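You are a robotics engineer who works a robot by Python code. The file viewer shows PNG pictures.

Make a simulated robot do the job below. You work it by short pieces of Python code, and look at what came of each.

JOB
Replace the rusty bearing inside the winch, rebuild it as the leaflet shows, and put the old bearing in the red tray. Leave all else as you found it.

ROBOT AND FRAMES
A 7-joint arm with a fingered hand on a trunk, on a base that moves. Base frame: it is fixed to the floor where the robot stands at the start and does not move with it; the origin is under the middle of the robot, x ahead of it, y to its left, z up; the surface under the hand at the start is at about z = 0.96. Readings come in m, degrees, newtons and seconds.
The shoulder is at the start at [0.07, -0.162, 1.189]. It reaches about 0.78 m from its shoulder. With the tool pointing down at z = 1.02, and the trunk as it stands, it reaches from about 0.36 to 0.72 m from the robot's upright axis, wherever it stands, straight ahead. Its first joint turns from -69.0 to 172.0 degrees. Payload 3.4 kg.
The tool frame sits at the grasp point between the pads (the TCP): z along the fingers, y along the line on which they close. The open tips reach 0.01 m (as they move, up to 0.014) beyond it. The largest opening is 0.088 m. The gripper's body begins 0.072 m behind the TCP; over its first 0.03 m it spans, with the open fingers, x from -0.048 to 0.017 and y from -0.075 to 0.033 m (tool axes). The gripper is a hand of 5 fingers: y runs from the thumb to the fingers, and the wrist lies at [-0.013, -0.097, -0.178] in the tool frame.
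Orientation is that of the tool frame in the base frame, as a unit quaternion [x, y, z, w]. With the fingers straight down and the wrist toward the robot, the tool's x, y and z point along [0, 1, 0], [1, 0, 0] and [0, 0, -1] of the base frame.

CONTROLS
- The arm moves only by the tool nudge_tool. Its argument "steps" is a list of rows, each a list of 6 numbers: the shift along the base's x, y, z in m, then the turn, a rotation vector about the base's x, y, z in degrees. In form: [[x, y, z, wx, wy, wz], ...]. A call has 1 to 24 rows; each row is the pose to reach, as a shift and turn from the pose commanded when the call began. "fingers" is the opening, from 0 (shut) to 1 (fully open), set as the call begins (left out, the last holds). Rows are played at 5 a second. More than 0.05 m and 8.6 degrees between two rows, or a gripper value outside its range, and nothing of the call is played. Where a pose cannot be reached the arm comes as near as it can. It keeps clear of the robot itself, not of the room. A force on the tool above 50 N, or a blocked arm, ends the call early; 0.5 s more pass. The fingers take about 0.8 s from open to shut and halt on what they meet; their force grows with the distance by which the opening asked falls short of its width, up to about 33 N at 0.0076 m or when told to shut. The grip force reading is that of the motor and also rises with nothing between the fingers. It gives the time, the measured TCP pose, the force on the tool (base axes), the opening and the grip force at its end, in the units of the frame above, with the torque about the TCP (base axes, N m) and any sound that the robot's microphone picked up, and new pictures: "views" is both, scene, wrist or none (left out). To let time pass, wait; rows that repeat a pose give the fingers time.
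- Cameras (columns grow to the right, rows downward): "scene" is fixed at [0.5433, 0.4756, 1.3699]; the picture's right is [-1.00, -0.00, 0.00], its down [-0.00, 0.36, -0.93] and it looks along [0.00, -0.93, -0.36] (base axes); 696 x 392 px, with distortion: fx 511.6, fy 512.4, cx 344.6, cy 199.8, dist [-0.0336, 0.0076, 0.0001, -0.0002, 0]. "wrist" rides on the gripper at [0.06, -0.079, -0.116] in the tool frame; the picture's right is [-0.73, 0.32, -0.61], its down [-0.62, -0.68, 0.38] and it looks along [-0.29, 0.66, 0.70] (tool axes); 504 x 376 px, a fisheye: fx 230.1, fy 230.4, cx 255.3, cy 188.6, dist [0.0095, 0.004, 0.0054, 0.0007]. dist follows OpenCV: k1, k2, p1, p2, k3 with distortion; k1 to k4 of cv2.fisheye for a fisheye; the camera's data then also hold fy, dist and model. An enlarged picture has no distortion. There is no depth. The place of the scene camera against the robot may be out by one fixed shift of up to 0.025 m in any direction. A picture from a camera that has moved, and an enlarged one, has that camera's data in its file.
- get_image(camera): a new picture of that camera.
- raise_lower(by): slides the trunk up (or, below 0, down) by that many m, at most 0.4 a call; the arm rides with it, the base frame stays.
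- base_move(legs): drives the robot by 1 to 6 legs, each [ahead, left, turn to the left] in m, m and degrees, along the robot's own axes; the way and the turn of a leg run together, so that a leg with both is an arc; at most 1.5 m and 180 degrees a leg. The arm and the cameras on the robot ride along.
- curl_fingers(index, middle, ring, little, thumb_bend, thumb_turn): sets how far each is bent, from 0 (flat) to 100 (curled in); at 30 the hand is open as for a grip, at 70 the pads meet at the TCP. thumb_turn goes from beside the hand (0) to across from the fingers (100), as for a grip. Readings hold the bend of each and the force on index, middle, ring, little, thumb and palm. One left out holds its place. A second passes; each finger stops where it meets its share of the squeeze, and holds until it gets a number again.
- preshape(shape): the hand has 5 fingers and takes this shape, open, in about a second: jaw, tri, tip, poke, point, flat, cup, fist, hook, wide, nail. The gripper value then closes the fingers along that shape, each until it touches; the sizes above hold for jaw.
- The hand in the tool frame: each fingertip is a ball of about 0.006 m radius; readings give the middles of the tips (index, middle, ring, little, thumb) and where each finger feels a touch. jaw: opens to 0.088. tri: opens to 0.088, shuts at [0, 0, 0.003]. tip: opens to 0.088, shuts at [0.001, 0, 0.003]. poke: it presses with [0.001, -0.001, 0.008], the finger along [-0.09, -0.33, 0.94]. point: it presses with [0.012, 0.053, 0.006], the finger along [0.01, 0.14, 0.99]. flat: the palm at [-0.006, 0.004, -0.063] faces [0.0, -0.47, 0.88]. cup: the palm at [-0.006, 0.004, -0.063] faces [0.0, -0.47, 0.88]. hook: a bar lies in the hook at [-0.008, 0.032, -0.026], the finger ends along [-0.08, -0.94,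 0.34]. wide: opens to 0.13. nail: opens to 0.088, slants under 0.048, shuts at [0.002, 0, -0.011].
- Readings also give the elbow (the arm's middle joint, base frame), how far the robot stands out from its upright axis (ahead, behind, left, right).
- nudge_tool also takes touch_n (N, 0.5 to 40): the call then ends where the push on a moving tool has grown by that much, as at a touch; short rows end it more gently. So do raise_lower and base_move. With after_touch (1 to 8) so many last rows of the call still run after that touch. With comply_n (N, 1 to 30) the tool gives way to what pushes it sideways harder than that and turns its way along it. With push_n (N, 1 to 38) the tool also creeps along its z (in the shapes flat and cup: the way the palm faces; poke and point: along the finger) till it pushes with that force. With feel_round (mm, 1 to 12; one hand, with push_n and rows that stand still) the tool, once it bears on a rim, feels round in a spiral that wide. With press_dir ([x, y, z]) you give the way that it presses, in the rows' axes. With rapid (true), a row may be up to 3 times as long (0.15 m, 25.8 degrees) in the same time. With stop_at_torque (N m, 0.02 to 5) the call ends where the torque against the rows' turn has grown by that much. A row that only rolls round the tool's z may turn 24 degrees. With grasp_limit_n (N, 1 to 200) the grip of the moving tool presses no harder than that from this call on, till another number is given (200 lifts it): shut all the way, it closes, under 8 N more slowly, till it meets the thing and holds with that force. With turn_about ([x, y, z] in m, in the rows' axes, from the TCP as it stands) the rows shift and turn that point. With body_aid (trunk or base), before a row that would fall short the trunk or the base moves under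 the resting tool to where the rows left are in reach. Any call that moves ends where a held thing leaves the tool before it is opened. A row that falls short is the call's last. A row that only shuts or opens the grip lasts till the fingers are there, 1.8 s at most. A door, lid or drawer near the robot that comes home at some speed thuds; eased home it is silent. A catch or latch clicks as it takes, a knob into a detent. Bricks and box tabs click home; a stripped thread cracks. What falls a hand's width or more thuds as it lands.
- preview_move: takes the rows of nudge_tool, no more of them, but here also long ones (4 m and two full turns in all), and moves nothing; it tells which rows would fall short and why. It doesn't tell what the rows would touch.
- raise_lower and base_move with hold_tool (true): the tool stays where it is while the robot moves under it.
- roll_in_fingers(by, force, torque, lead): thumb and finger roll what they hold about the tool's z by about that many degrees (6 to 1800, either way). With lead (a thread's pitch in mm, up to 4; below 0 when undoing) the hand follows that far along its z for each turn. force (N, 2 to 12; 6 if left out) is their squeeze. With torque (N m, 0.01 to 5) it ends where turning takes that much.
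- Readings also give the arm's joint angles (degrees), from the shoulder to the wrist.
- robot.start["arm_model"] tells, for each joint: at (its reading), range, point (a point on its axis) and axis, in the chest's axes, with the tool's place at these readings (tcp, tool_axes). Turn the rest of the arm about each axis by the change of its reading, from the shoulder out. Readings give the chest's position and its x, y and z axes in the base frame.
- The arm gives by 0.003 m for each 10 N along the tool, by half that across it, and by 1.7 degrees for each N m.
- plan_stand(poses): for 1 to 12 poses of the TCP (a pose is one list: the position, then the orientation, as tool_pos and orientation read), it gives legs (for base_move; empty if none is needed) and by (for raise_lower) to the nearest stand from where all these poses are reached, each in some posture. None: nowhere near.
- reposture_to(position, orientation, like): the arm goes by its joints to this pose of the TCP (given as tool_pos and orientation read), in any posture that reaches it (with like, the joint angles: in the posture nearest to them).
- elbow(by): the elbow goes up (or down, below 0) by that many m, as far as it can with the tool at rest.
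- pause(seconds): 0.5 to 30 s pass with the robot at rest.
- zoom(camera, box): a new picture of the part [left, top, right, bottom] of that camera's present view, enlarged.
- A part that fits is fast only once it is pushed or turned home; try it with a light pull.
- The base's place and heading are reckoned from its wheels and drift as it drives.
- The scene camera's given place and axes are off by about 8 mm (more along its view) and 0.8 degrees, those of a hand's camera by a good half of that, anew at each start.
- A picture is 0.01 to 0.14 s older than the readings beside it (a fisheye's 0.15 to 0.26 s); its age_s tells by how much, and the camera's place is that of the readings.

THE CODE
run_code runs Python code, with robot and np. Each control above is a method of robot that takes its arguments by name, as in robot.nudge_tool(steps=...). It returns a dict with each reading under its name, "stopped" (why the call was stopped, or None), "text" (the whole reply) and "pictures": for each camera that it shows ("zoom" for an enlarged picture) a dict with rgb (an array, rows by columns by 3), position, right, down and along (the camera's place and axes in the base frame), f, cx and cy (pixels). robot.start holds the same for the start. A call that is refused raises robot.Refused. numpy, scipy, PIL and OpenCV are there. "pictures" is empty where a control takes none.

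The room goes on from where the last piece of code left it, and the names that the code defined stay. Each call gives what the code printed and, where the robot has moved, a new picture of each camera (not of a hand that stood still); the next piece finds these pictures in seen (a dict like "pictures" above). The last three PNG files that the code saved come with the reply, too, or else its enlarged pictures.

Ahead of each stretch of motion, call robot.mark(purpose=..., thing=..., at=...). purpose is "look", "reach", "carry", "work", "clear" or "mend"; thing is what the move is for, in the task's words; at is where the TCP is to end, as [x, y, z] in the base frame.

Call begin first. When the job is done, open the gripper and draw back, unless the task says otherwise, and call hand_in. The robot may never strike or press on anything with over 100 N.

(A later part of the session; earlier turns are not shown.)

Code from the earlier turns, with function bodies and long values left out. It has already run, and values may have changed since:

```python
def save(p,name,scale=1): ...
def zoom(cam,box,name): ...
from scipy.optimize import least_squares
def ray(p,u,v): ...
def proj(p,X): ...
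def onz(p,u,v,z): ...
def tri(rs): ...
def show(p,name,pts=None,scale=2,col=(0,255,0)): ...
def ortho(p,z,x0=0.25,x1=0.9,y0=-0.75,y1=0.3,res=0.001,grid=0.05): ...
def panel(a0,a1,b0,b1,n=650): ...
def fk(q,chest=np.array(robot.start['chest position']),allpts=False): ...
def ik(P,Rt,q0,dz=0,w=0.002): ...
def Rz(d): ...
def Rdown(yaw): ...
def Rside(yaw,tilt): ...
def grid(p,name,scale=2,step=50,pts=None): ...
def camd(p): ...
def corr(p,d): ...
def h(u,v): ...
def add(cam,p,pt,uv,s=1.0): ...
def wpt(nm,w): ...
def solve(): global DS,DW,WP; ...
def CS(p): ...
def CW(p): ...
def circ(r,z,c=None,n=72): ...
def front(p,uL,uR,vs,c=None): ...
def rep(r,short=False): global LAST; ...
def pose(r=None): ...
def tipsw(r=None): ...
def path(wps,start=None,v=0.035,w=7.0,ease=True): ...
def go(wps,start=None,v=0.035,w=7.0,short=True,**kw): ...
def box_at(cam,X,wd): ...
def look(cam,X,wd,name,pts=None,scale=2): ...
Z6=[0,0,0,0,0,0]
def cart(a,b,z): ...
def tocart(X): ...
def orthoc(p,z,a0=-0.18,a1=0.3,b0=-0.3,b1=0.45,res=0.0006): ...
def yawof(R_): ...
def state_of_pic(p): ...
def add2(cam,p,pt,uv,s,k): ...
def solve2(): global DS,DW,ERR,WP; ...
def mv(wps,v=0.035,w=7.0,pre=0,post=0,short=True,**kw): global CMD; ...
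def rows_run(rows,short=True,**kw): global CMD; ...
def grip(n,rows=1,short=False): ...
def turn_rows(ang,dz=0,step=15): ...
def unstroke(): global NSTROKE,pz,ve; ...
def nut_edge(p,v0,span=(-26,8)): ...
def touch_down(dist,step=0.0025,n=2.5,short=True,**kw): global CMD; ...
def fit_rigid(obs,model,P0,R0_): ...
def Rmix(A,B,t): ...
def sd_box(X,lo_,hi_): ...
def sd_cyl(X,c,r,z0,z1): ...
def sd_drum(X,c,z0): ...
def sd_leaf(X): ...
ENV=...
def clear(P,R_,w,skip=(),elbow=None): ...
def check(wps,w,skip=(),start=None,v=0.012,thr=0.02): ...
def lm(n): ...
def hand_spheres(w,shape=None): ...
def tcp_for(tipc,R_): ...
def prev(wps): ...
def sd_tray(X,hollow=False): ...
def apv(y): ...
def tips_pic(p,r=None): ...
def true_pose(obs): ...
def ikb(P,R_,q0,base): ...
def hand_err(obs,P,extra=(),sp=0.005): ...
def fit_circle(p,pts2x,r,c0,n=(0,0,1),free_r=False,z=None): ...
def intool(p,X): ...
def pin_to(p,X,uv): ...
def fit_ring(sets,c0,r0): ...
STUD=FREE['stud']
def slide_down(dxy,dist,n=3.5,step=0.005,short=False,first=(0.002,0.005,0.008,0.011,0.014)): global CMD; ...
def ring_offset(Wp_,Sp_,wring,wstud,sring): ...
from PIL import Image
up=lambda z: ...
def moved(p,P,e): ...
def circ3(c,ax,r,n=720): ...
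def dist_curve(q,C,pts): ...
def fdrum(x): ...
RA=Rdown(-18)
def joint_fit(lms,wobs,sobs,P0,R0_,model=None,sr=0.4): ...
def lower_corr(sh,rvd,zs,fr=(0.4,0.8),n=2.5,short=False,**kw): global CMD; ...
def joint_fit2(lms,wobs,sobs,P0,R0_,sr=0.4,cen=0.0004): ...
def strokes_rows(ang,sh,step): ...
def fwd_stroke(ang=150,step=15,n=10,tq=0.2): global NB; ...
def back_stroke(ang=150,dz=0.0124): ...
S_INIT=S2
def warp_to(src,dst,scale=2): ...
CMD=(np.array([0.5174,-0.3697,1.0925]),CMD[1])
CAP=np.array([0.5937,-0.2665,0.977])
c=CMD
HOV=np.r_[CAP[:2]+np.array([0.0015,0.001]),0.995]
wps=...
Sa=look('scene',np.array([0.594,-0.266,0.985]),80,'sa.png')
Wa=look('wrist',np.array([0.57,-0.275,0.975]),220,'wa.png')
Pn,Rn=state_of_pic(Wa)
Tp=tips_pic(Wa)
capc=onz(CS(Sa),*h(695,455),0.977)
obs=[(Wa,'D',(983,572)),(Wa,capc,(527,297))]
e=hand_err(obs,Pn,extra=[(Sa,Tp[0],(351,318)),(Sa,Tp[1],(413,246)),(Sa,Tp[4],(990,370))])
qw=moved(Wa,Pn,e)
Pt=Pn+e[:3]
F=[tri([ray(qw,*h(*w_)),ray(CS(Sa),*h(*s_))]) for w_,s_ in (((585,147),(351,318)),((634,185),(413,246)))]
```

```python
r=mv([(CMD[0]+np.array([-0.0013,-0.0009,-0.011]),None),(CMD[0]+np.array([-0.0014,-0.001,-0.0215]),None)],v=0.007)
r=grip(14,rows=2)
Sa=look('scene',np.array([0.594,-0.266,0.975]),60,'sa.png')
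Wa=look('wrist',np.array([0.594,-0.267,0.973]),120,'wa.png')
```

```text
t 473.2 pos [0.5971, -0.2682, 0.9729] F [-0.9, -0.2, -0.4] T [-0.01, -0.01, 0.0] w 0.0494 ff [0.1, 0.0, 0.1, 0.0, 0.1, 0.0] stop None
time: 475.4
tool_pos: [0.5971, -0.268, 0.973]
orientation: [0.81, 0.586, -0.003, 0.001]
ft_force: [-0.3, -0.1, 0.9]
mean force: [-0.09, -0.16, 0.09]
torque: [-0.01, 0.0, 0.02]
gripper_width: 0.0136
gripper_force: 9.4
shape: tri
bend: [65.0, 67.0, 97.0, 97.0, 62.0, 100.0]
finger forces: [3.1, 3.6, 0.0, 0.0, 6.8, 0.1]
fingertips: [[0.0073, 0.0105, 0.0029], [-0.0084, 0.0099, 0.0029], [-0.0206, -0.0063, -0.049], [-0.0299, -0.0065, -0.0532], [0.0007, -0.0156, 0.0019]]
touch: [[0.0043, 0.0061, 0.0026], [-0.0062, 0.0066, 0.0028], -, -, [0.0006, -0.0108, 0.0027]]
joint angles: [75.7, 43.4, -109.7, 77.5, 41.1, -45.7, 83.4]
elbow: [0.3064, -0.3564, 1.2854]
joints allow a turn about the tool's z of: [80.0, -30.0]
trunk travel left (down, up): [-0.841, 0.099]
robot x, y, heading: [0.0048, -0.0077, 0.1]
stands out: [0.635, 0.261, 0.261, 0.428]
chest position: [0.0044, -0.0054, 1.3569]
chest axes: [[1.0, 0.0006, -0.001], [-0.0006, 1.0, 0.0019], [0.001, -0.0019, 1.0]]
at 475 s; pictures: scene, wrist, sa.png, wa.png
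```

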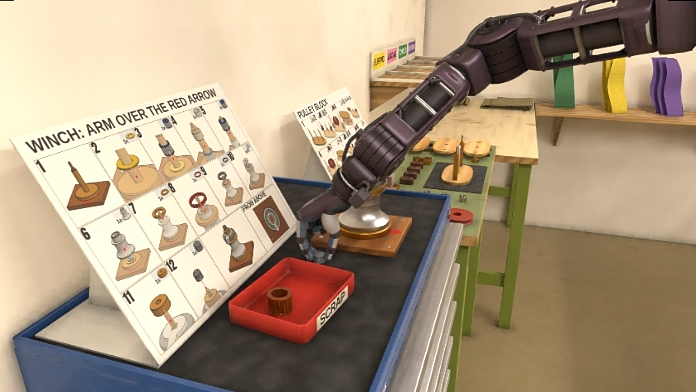

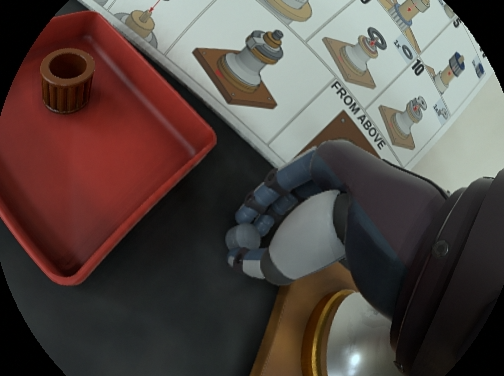

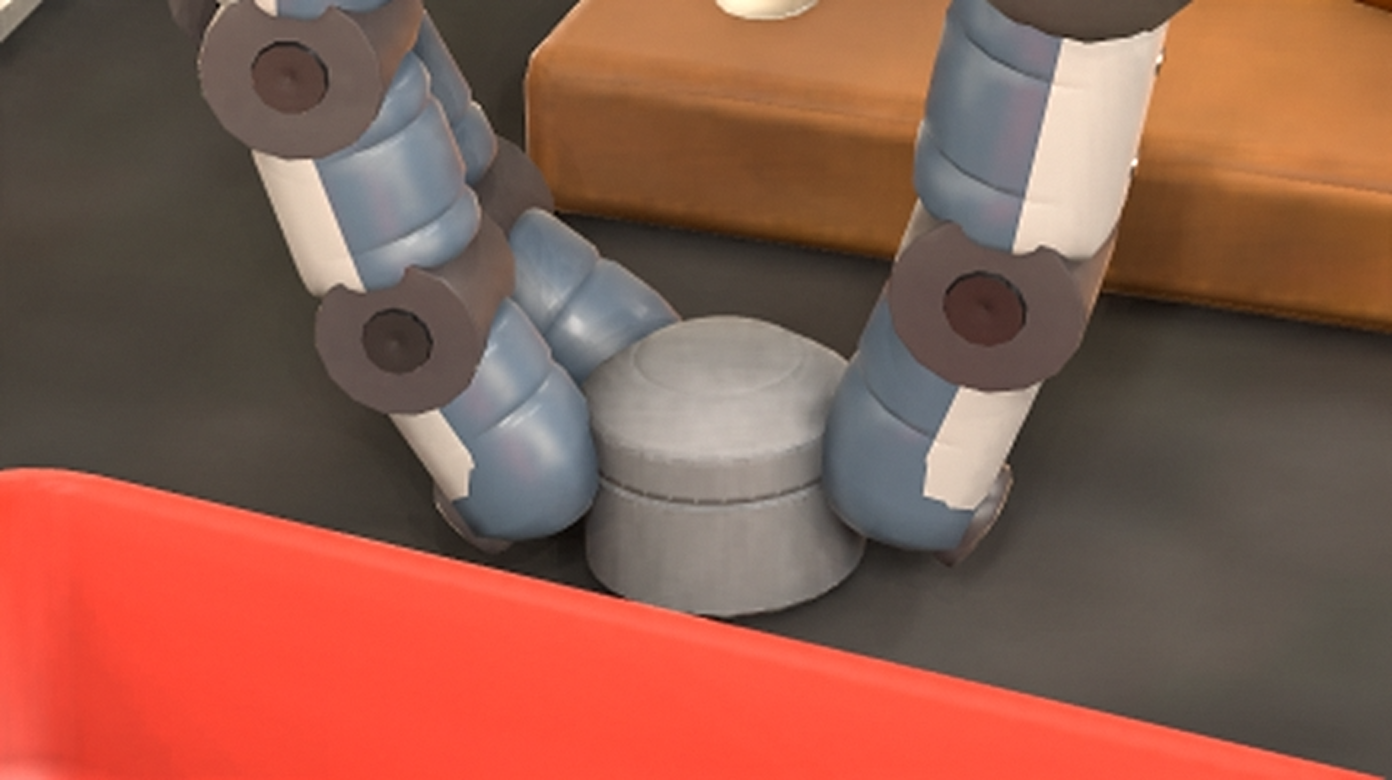

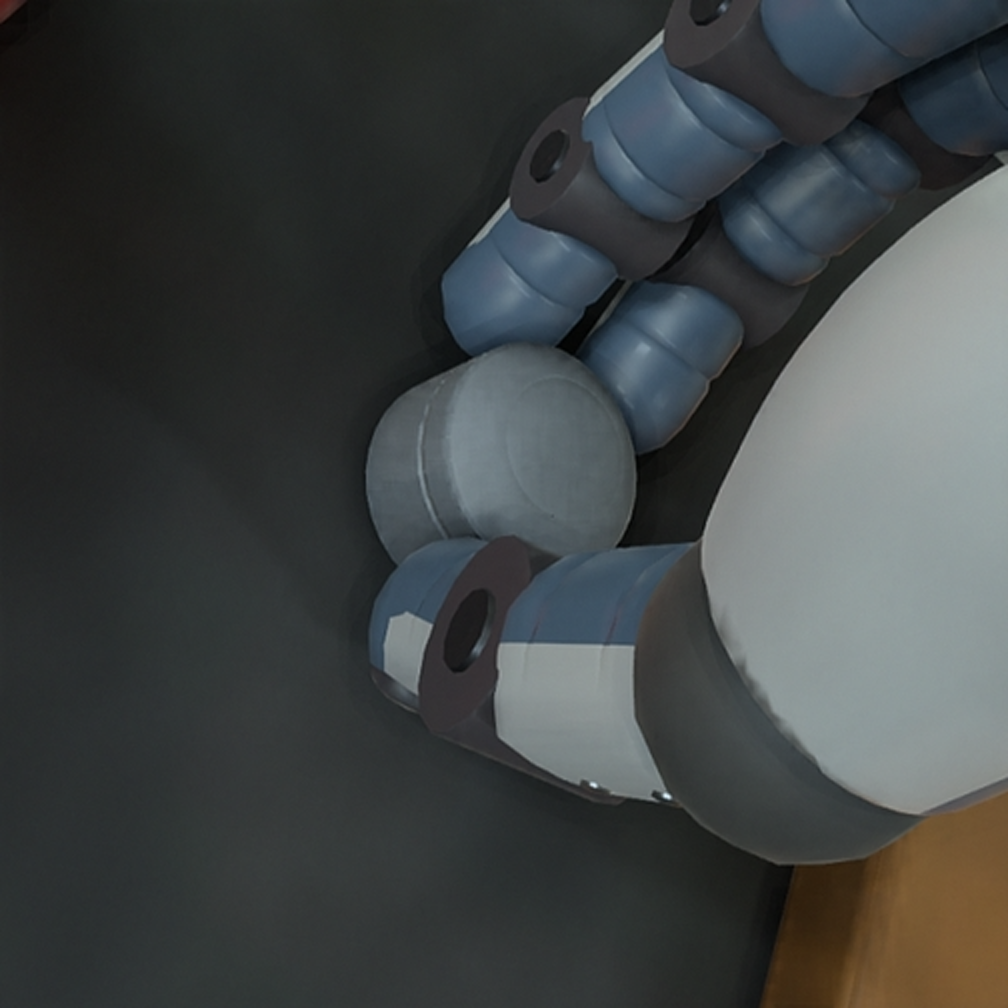

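```python
c=CMD; RC=Rdown(8)
HOV=np.r_[STUD[:2]+0.002*apv(8)[:2],1.124]
wps=[(c[0]+up(0.015),None,0.009),(c[0]+np.array([-0.004,-0.005,0.08]),None,0.03),(cart(0.031,0.095,1.115),Rmix(RA,RC,0.15),0.03),(cart(0.016,0.05,1.137),Rmix(RA,RC,0.55),0.02),(np.r_[HOV[:2],1.133],Rmix(RA,RC,0.97),0.018),(HOV,RC,0.006)]
check(wps,0.02,skip=('cap','cart'),thr=0.03); print(len(path(wps,c,w=7.5)))
pv=robot.preview_move(steps=path(wps,c,w=7.5))['text'].split('finger')[0]; print(pv)
assert 'every row' in pv
robot.mark(purpose='carry',thing='grey cap',at=[0.518,-0.367,1.110])
r=mv(wps,w=7.5,short=False)
Sa=look('scene',np.array([0.516,-0.367,1.108]),60,'sa.png')
Wa=look('wrist',np.array([0.516,-0.367,1.11]),100,'wa.png')
Wb=look('wrist',np.array([0.50,-0.35,1.02]),200,'wb.png')
```

```text
{'plate': (0.0247, 0.0), 'spindle': (0.009, 0.94), 'nut': (0.02, 0.94)}
14
every row is in reach

time: 478.7
tool_pos: [0.5208, -0.3676, 1.1245]
orientation: [0.658, 0.753, -0.002, 0.0]
ft_force: [-0.1, -0.7, 0.0]
torque: [0.01, 0.01, 0.01]
gripper_width: 0.0117
gripper_force: 9.7
shape: tri
bend: [66.0, 66.0, 100.0, 100.0, 61.0, 100.0]
finger forces: [5.6, 6.0, 0.0, 0.0, 9.6, 0.0]
fingertips: [[0.007, 0.0104, 0.0031], [-0.0073, 0.0102, 0.0027], [-0.0212, -0.0043, -0.0547], [-0.0313, -0.005, -0.0596], [-0.0003, -0.0144, 0.0015]]
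touch: [[0.0052, 0.0073, 0.0031], [-0.0051, 0.0068, 0.0031], -, -, [0.0002, -0.011, 0.0022]]
joint angles: [96.8, 75.1, -108.9, 96.9, 77.7, -42.4, 20.4]
elbow: [0.1775, -0.4573, 1.3588]
joints allow a turn about the tool's z of: [110.0, -70.0]
trunk travel left (down, up): [-0.841, 0.099]
robot x, y, heading: [0.0048, -0.0077, 0.1]
stands out: [0.563, 0.261, 0.261, 0.519]
chest position: [0.0028, -0.0059, 1.3568]
chest axes: [[1.0, 0.0005, -0.0003], [-0.0005, 1.0, 0.0025], [0.0003, -0.0025, 1.0]]
at 479 s; pictures: scene, wrist, sa.png, wa.png, wb.png
```

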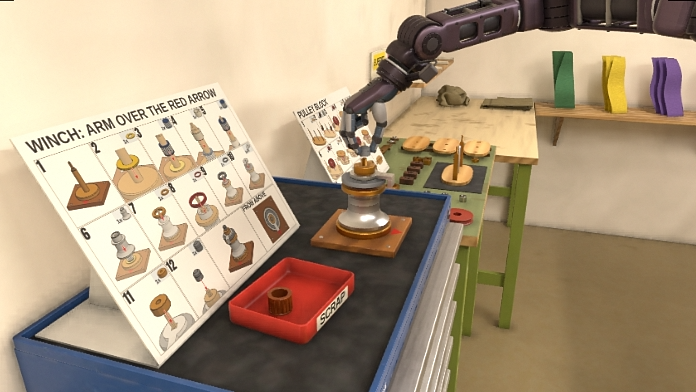

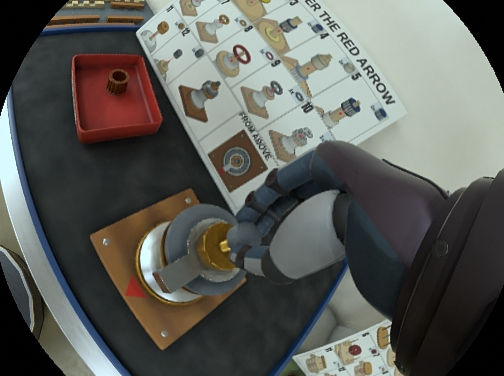

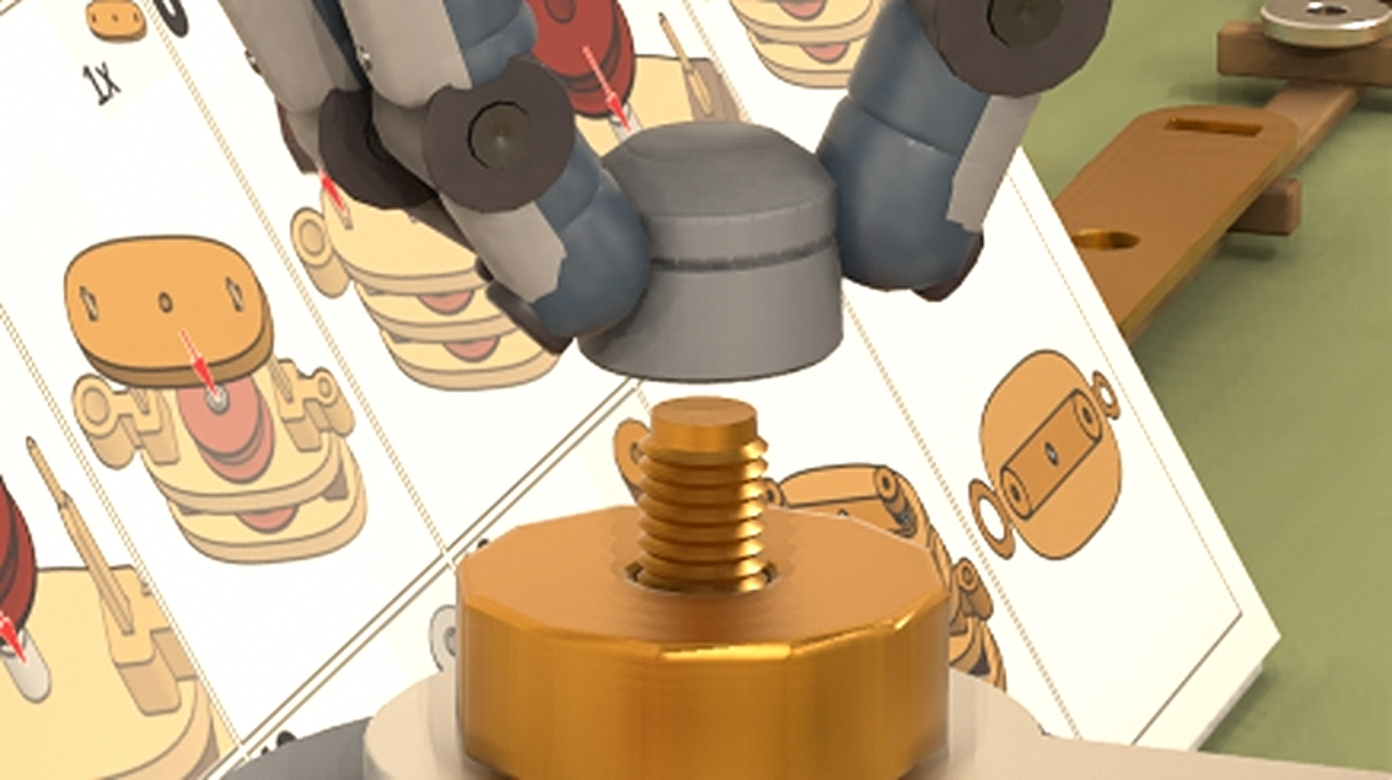

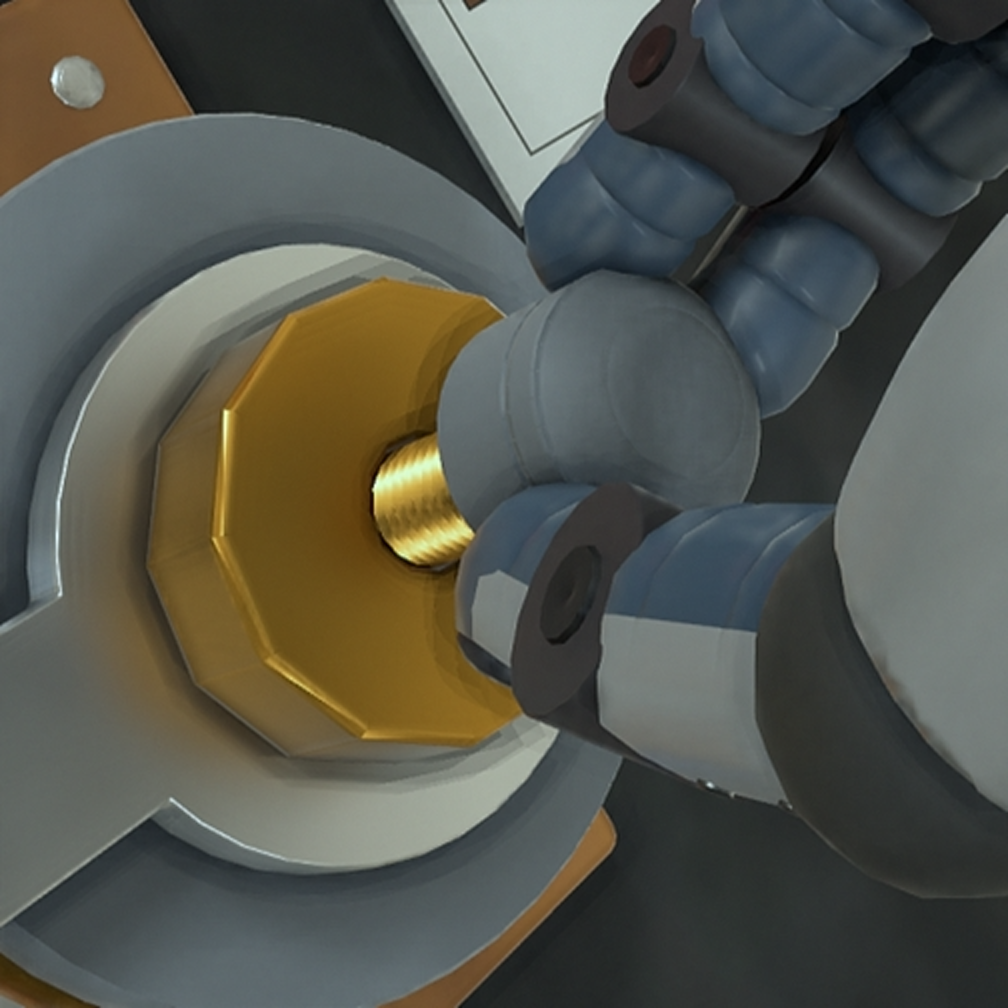

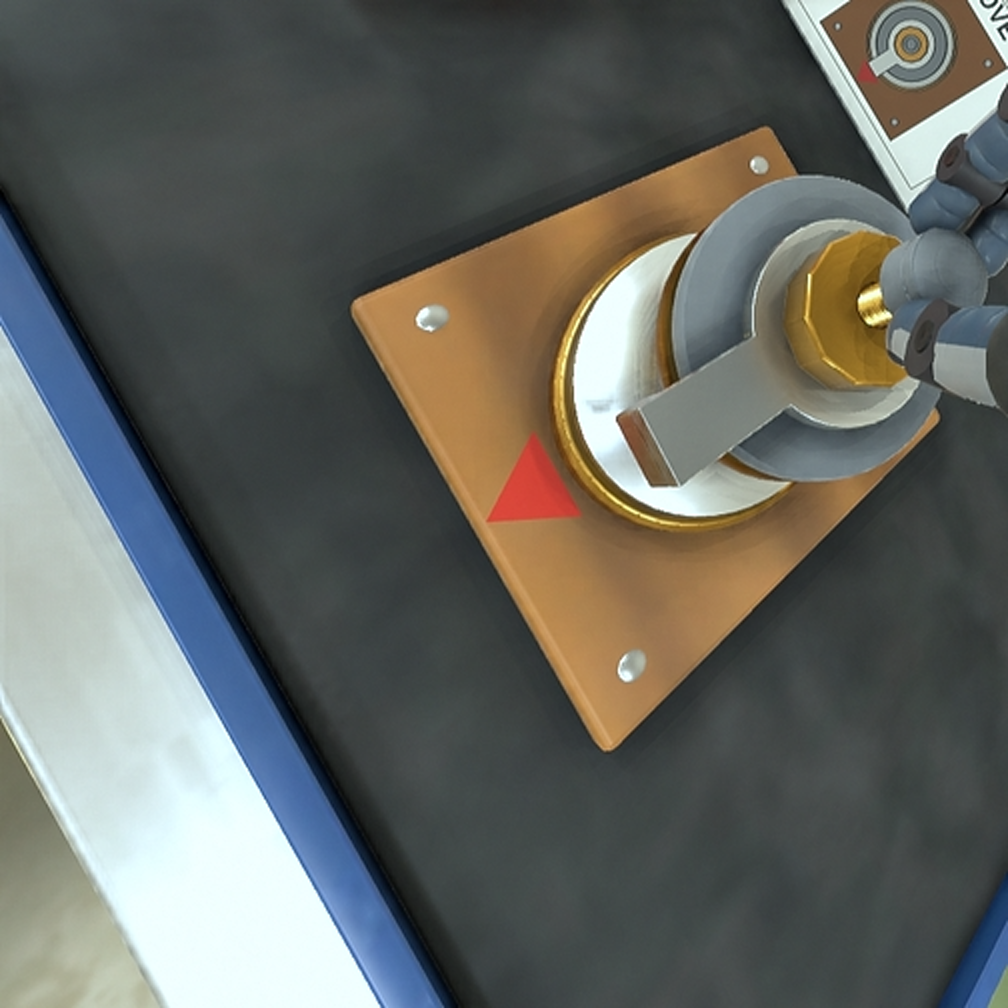

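```python
Pn,Rn=state_of_pic(Wa)
lms=[(Wb,'A',(759,165)),(Wa,'A',(77,82)),(Wb,'B',(432,318)),(Wb,'C',(631,665)),(Wb,'tip',(486,522)),(Wb,'ar1',(534,432)),(Wb,'ar2',(581,516))]
nutc=[(383,278),(285,317),(223,410),(213,540),(265,660),(361,738),(470,745),(485,296)]
def rr(x):
    e=x[:6]; out=[]
    for p,n,uv in lms: out+=list((proj(moved(p,Pn,e),lm(n))[0]-h(*uv))/0.6)
    out+=[d/2.5 for d in dist_curve(moved(Wa,Pn,e),circ3(np.r_[STUD[:2],1.0931],np.array([0,0,1.]),x[6]),nutc)]
    return np.r_[out,e[:3]/0.005,e[3:]/np.radians(0.4),(x[6]-0.0191)/0.0003]
s=least_squares(rr,np.r_[np.zeros(6),0.019],x_scale=[1e-3]*3+[1e-2]*3+[1e-3]); e=s.x[:6]; print((e[:3]*1e3).round(1),np.degrees(e[3:]).round(2),s.x[6],s.fun.round(1))
qw=moved(Wa,Pn,e); qs=CS(Sa); Pt=Pn+e[:3]; print('true TCP',Pt,CMD[0])
wbot=[(455,362),(441,400),(439,440),(447,480),(462,512)]
wgro=[(528,310),(509,350),(505,400),(511,445),(524,480)]
wsh=[(555,297),(539,340),(536,390),(543,435),(556,468)]
wtop=[(609,385),(620,335),(660,314),(710,332),(738,375),(742,425),(715,463),(660,462),(625,430)]
sbot=[(585,356),(620,373),(680,381),(750,378),(810,366),(838,348)]
sgro=[(655,264),(710,266),(770,259),(815,247)]
ssh=[(650,214),(710,215),(770,209),(815,197)]
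def fc(x):
    c=x[:3]; ax=np.array([x[3],x[4],1.]); ax/=np.linalg.norm(ax); r,hg,hs,ht,rt=x[5:10]
    o=dist_curve(qw,circ3(c,ax,r),wbot)+dist_curve(qw,circ3(c+hg*ax,ax,r),wgro)+dist_curve(qw,circ3(c+hs*ax,ax,r),wsh)+dist_curve(qw,circ3(c+ht*ax,ax,rt),wtop)
    o+=dist_curve(qs,circ3(c,ax,r),sbot)+dist_curve(qs,circ3(c+hg*ax,ax,r),sgro)+dist_curve(qs,circ3(c+hs*ax,ax,r),ssh)
    u=lambda hh,sg:((proj(qs,c+hh*ax+sg*r*np.array([1,0,0]))[0]+.5)*2-.5)[0]
    o+=[2*(u(0,1)-579),2*(u(0,-1)-843),2*(u(hs,-1)-834),((proj(qs,c+ht*ax)[0]+.5)*2-.5)[0]-701]
    return np.r_[np.array(o)/2,(r-0.01)/0.0002,(ht-0.016)/0.0004]
s2=least_squares(fc,[0.516,-0.367,1.1115,0.05,0,0.01,0.009,0.0125,0.016,0.0058],x_scale=[1e-3]*3+[1e-2]*2+[1e-3]*5)
print(s2.x.round(4),'off mm',((s2.x[:2]-STUD[:2])*1e3).round(2),'tilt',np.degrees(s2.x[3:5]).round(1),s2.fun.round(1))
```

```text
[-1.1  1.1  0. ] [-0.09 -0.18  0.01] 0.018900167452524565 [ 0.4  0.1 -0.3  0.1  0.3 -0.5  0.9  1.1  0.1 -0.3 -0.7 -0.5  0.2 -0.5 -0.8  0.1  0.2  0.1 -0.5  0.2 -0.3  0.7 -0.2  0.2  0.  -0.2 -0.4  0.  -0.7]
true TCP [ 0.518  -0.3661  1.1242] [ 0.5182 -0.3669  1.124 ]
[ 0.5158 -0.3665  1.1122  0.0448  0.0257  0.0098  0.0088  0.0126  0.0156  0.0057] off mm [-0.41  0.66] tilt [2.6 1.5] [ 0.4 -0.5 -1.1 -1.4 -1.9  2.1  0.5 -0.8  0.1  1.   2.1 -0.2 -0.7  0.6  1.5  0.8 -0.5 -2.3  0.   0.9  1.1 -0.2 -0.1  0.9 -0.5  0.1  0.2  0.4  1.4
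  0.9 -0.8 -0.3 -0.3  0.5 -0.8 -0.9 -0.3  0.7 -0.6 -1.4  2.6  0.9 -0.9 -0.9]
at 479 s; pictures: none, as the robot has not moved
```

```python
r=lower_corr([-0.0002,-0.0008],[1.3,-2.4,0],[0.0005,0.0015,0.003,0.0045,0.006,0.0075,0.009,0.0105,0.012,0.0135,0.015,0.016],fr=(0.45,0.9),n=2.5)
Sa=look('scene',np.array([0.516,-0.367,1.108]),60,'sa.png')
Wa=look('wrist',np.array([0.516,-0.367,1.105]),100,'wa.png')
im=np.vstack([warp_to(Sa,Sa)[130:660,300:1100],warp_to(S_INIT,Sa)[130:660,300:1100]]); Image.fromarray(im).save('cmp.png')
```

```text
time: 481.7
tool_pos: [0.5196, -0.3678, 1.1115]
orientation: [0.658, 0.753, 0.024, 0.009]
ft_force: [0.6, -0.4, 1.5]
torque: [0.0, 0.0, 0.02]
gripper_width: 0.0114
gripper_force: 12.1
shape: tri
bend: [67.0, 67.0, 100.0, 100.0, 62.0, 100.0]
finger forces: [7.1, 7.1, 0.1, 0.0, 12.1, 0.1]
fingertips: [[0.007, 0.0104, 0.0031], [-0.008, 0.0088, 0.0031], [-0.0212, -0.0043, -0.0547], [-0.0313, -0.005, -0.0596], [0.0008, -0.0156, 0.0019]]
touch: [[0.0056, 0.0076, 0.0027], [-0.0057, 0.006, 0.0029], -, -, [0.001, -0.0121, 0.0024]]
joint angles: [94.0, 76.2, -109.0, 97.1, 76.0, -36.6, 21.3]
elbow: [0.1707, -0.4584, 1.3539]
joints allow a turn about the tool's z of: [120.0, -80.0]
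trunk travel left (down, up): [-0.843, 0.097]
robot x, y, heading: [0.0048, -0.0077, 0.1]
stands out: [0.561, 0.261, 0.261, 0.52]
chest position: [0.0026, -0.0056, 1.3568]
chest axes: [[1.0, 0.0006, -0.0002], [-0.0006, 1.0, 0.0023], [0.0002, -0.0023, 1.0]]
stopped in row 12: the force on the tool changed by as much as was asked; the commanded pose now lies on the row's line, as far along as the tool got
at 482 s; pictures: scene, wrist, sa.png, wa.png, cmp.png
```

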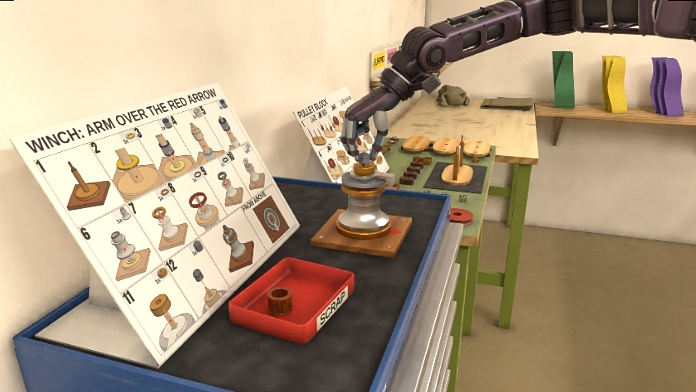

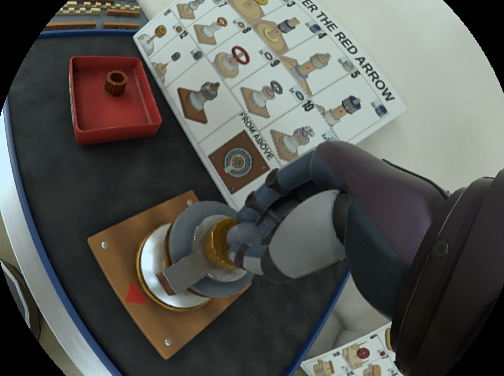

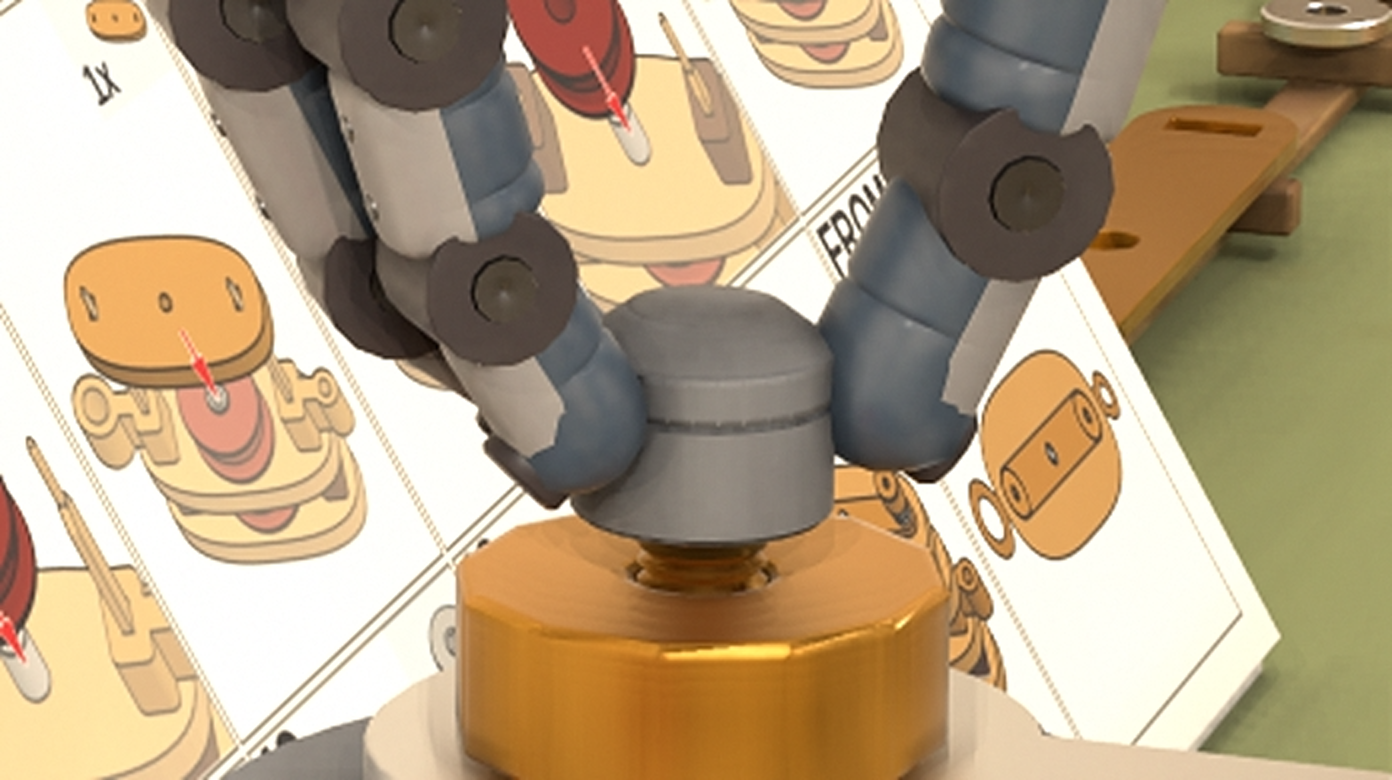

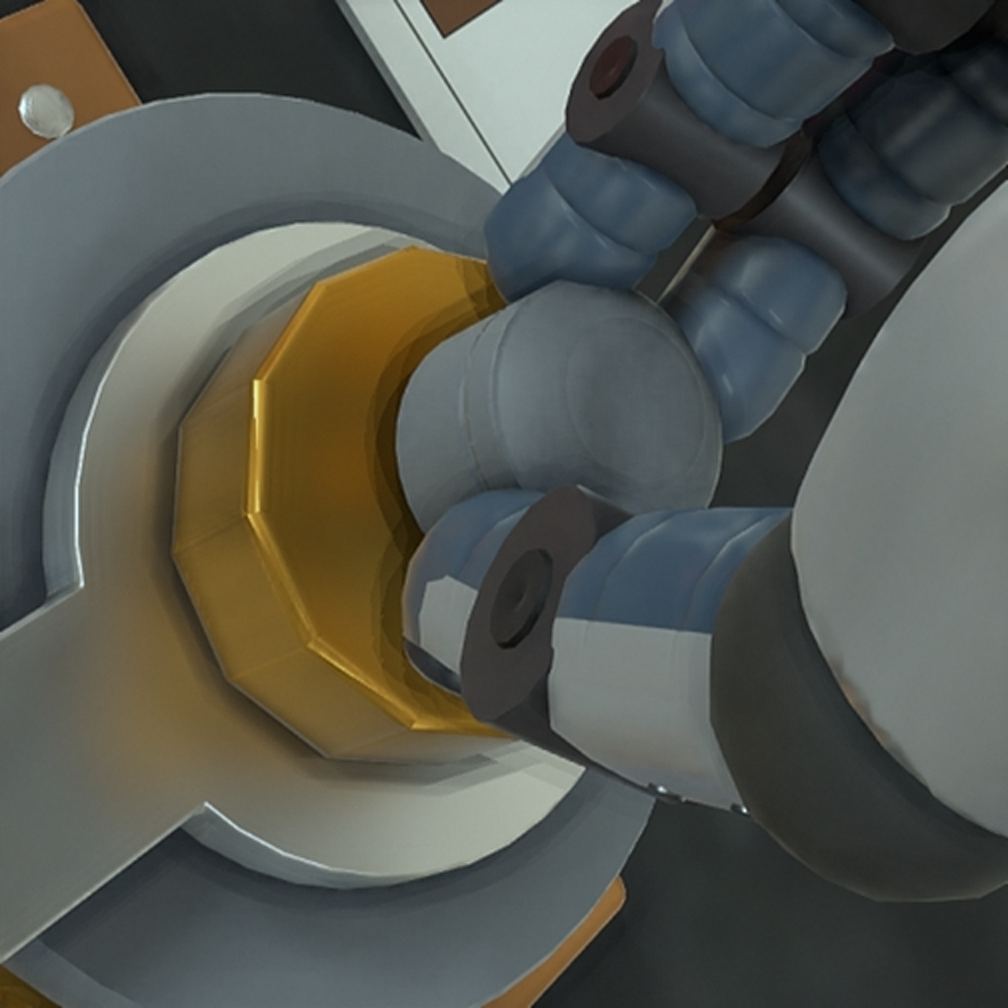

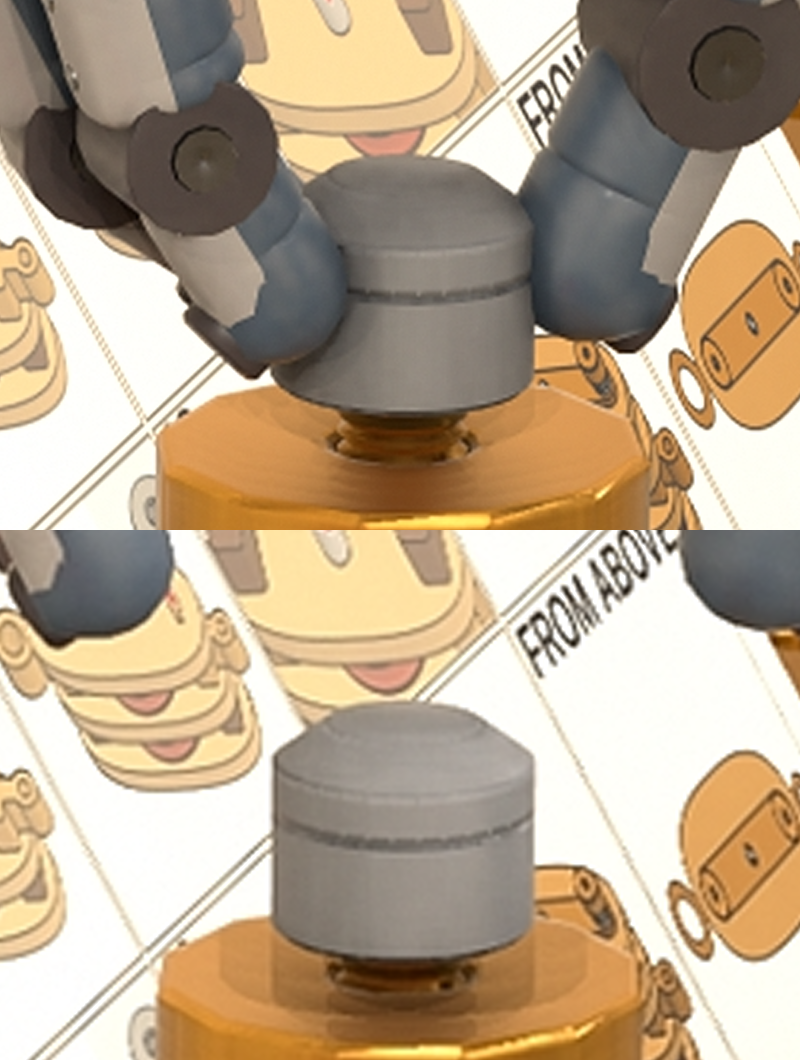

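```python
robot.mark(purpose='work',thing='grey cap',at=[0.518,-0.367,1.109])
r=lower_corr([0,0],[0,0,0],list(np.arange(1,11)*0.0006),n=11)
Sa=look('scene',np.array([0.516,-0.367,1.108]),60,'sa.png')
im=np.vstack([warp_to(Sa,Sa)[130:660,300:1100],warp_to(S_INIT,Sa)[130:660,300:1100]]); Image.fromarray(im).save('cmp.png')
```

```text
time: 483.8
tool_pos: [0.5201, -0.3693, 1.108]
orientation: [0.658, 0.753, 0.024, 0.009]
ft_force: [-0.6, 0.3, 6.1]
torque: [-0.03, -0.02, -0.03]
gripper_width: 0.0108
gripper_force: 14.0
shape: tri
bend: [67.0, 67.0, 100.0, 100.0, 62.0, 100.0]
finger forces: [6.3, 7.6, 0.1, 0.0, 12.9, 0.0]
fingertips: [[0.0078, 0.009, 0.003], [-0.0073, 0.0102, 0.0028], [-0.0212, -0.0043, -0.0547], [-0.0313, -0.005, -0.0596], [0.0004, -0.015, 0.0013]]
touch: [[0.0067, 0.0063, 0.002], [-0.0049, 0.007, 0.0041], -, -, [-0.0002, -0.011, 0.0007]]
joint angles: [93.4, 76.1, -109.0, 96.9, 75.6, -35.9, 21.5]
elbow: [0.1723, -0.4599, 1.351]
joints allow a turn about the tool's z of: [120.0, 0.0]
trunk travel left (down, up): [-0.843, 0.097]
robot x, y, heading: [0.0048, -0.0077, 0.1]
stands out: [0.561, 0.261, 0.261, 0.519]
chest position: [0.003, -0.0059, 1.356]
chest axes: [[1.0, 0.0005, 0.0004], [-0.0005, 1.0, 0.0019], [-0.0004, -0.0019, 1.0]]
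at 484 s; pictures: scene, wrist, sa.png, cmp.png
```

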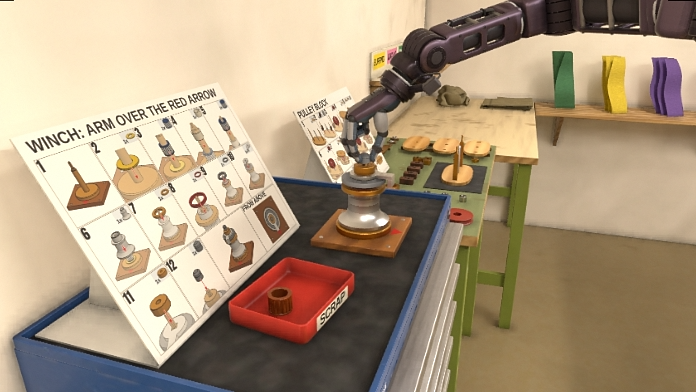

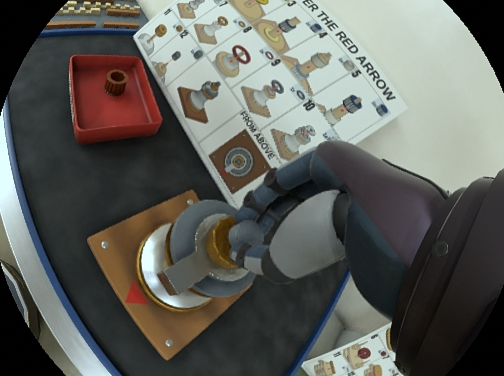

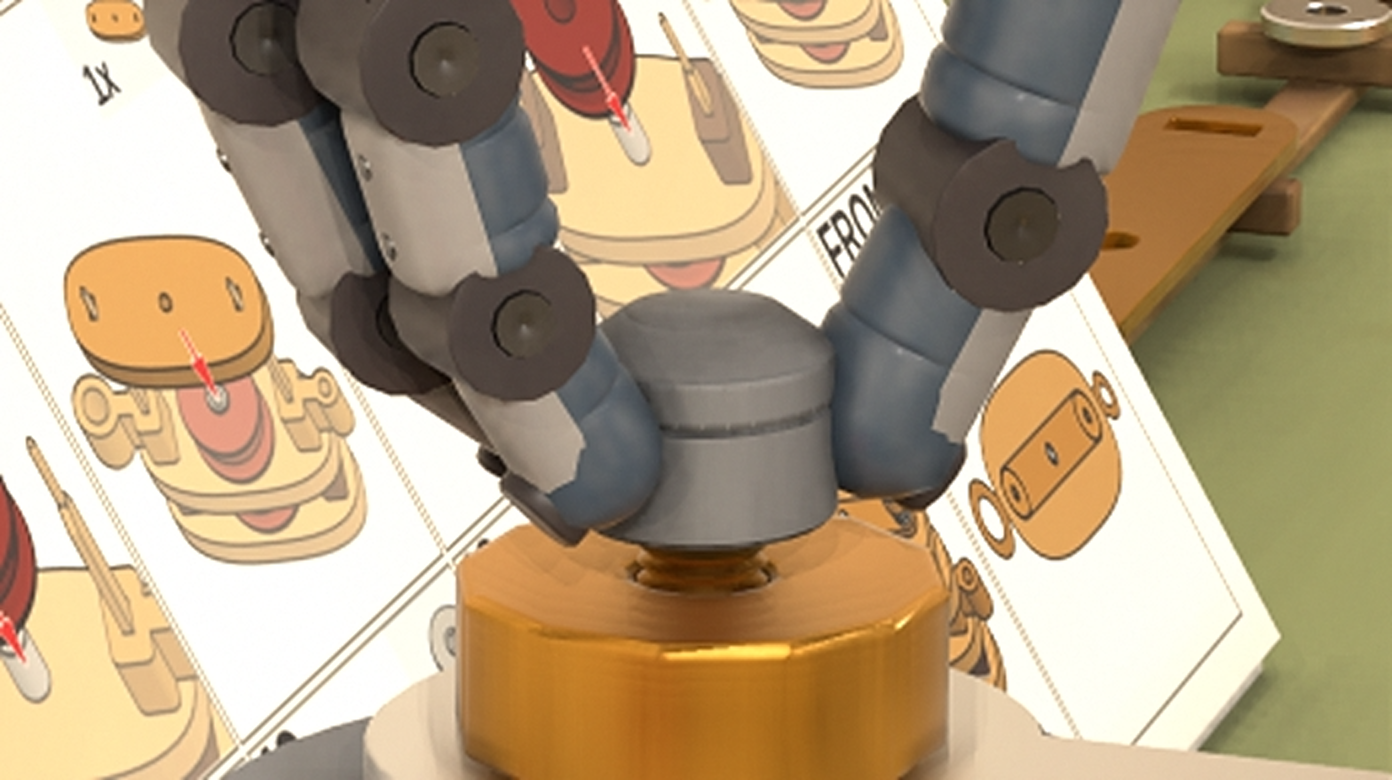

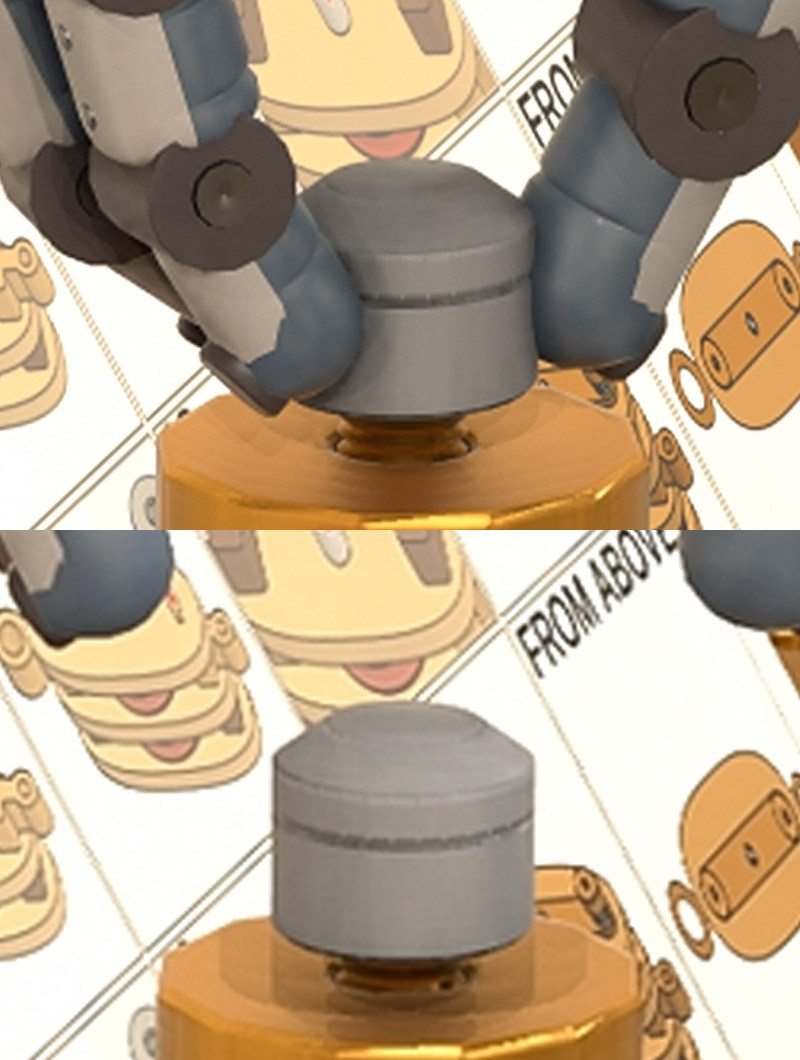

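```python
r=lower_corr([0,0],[0,0,0],list(np.arange(1,9)*0.0006),n=8,fingers=0.0,grasp_limit_n=22)
Sa=look('scene',np.array([0.516,-0.367,1.108]),60,'sa.png')
im=np.vstack([warp_to(Sa,Sa)[130:660,300:1100],warp_to(S_INIT,Sa)[130:660,300:1100]]); Image.fromarray(im).save('cmp.png')
```

```text
time: 486.0
tool_pos: [0.5182, -0.3717, 1.1044]
orientation: [0.659, 0.752, 0.021, 0.01]
ft_force: [-1.5, -7.6, 3.1]
torque: [-0.02, 0.01, -0.03]
gripper_width: 0.0086
gripper_force: 21.9
shape: tri
bend: [64.0, 72.0, 100.0, 100.0, 62.0, 100.0]
finger forces: [16.4, 10.5, 0.0, 0.0, 20.6, 0.0]
fingertips: [[0.0088, 0.0118, 0.004], [-0.0088, 0.003, 0.0013], [-0.0212, -0.0043, -0.0547], [-0.0313, -0.005, -0.0596], [0.003, -0.0114, 0.0006]]
touch: [[0.0078, 0.0091, 0.0039], [-0.0045, 0.0025, 0.0035], -, -, [0.0032, -0.0086, 0.0008]]
joint angles: [93.0, 76.2, -109.0, 96.8, 75.4, -35.9, 21.5]
elbow: [0.1719, -0.4589, 1.3511]
joints allow a turn about the tool's z of: [120.0, 0.0]
trunk travel left (down, up): [-0.843, 0.097]
robot x, y, heading: [0.0048, -0.0078, 0.1]
stands out: [0.557, 0.261, 0.261, 0.522]
chest position: [0.0027, -0.0082, 1.355]
chest axes: [[1.0, 0.0005, 0.0004], [-0.0005, 1.0, 0.0038], [-0.0004, -0.0038, 1.0]]
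heard: snap
stopped in row 8: the force on the tool changed by as much as was asked; the commanded pose now lies on the row's line, as far along as the tool got
HEARD snap
at 486 s; pictures: scene, wrist, sa.png, cmp.png
```

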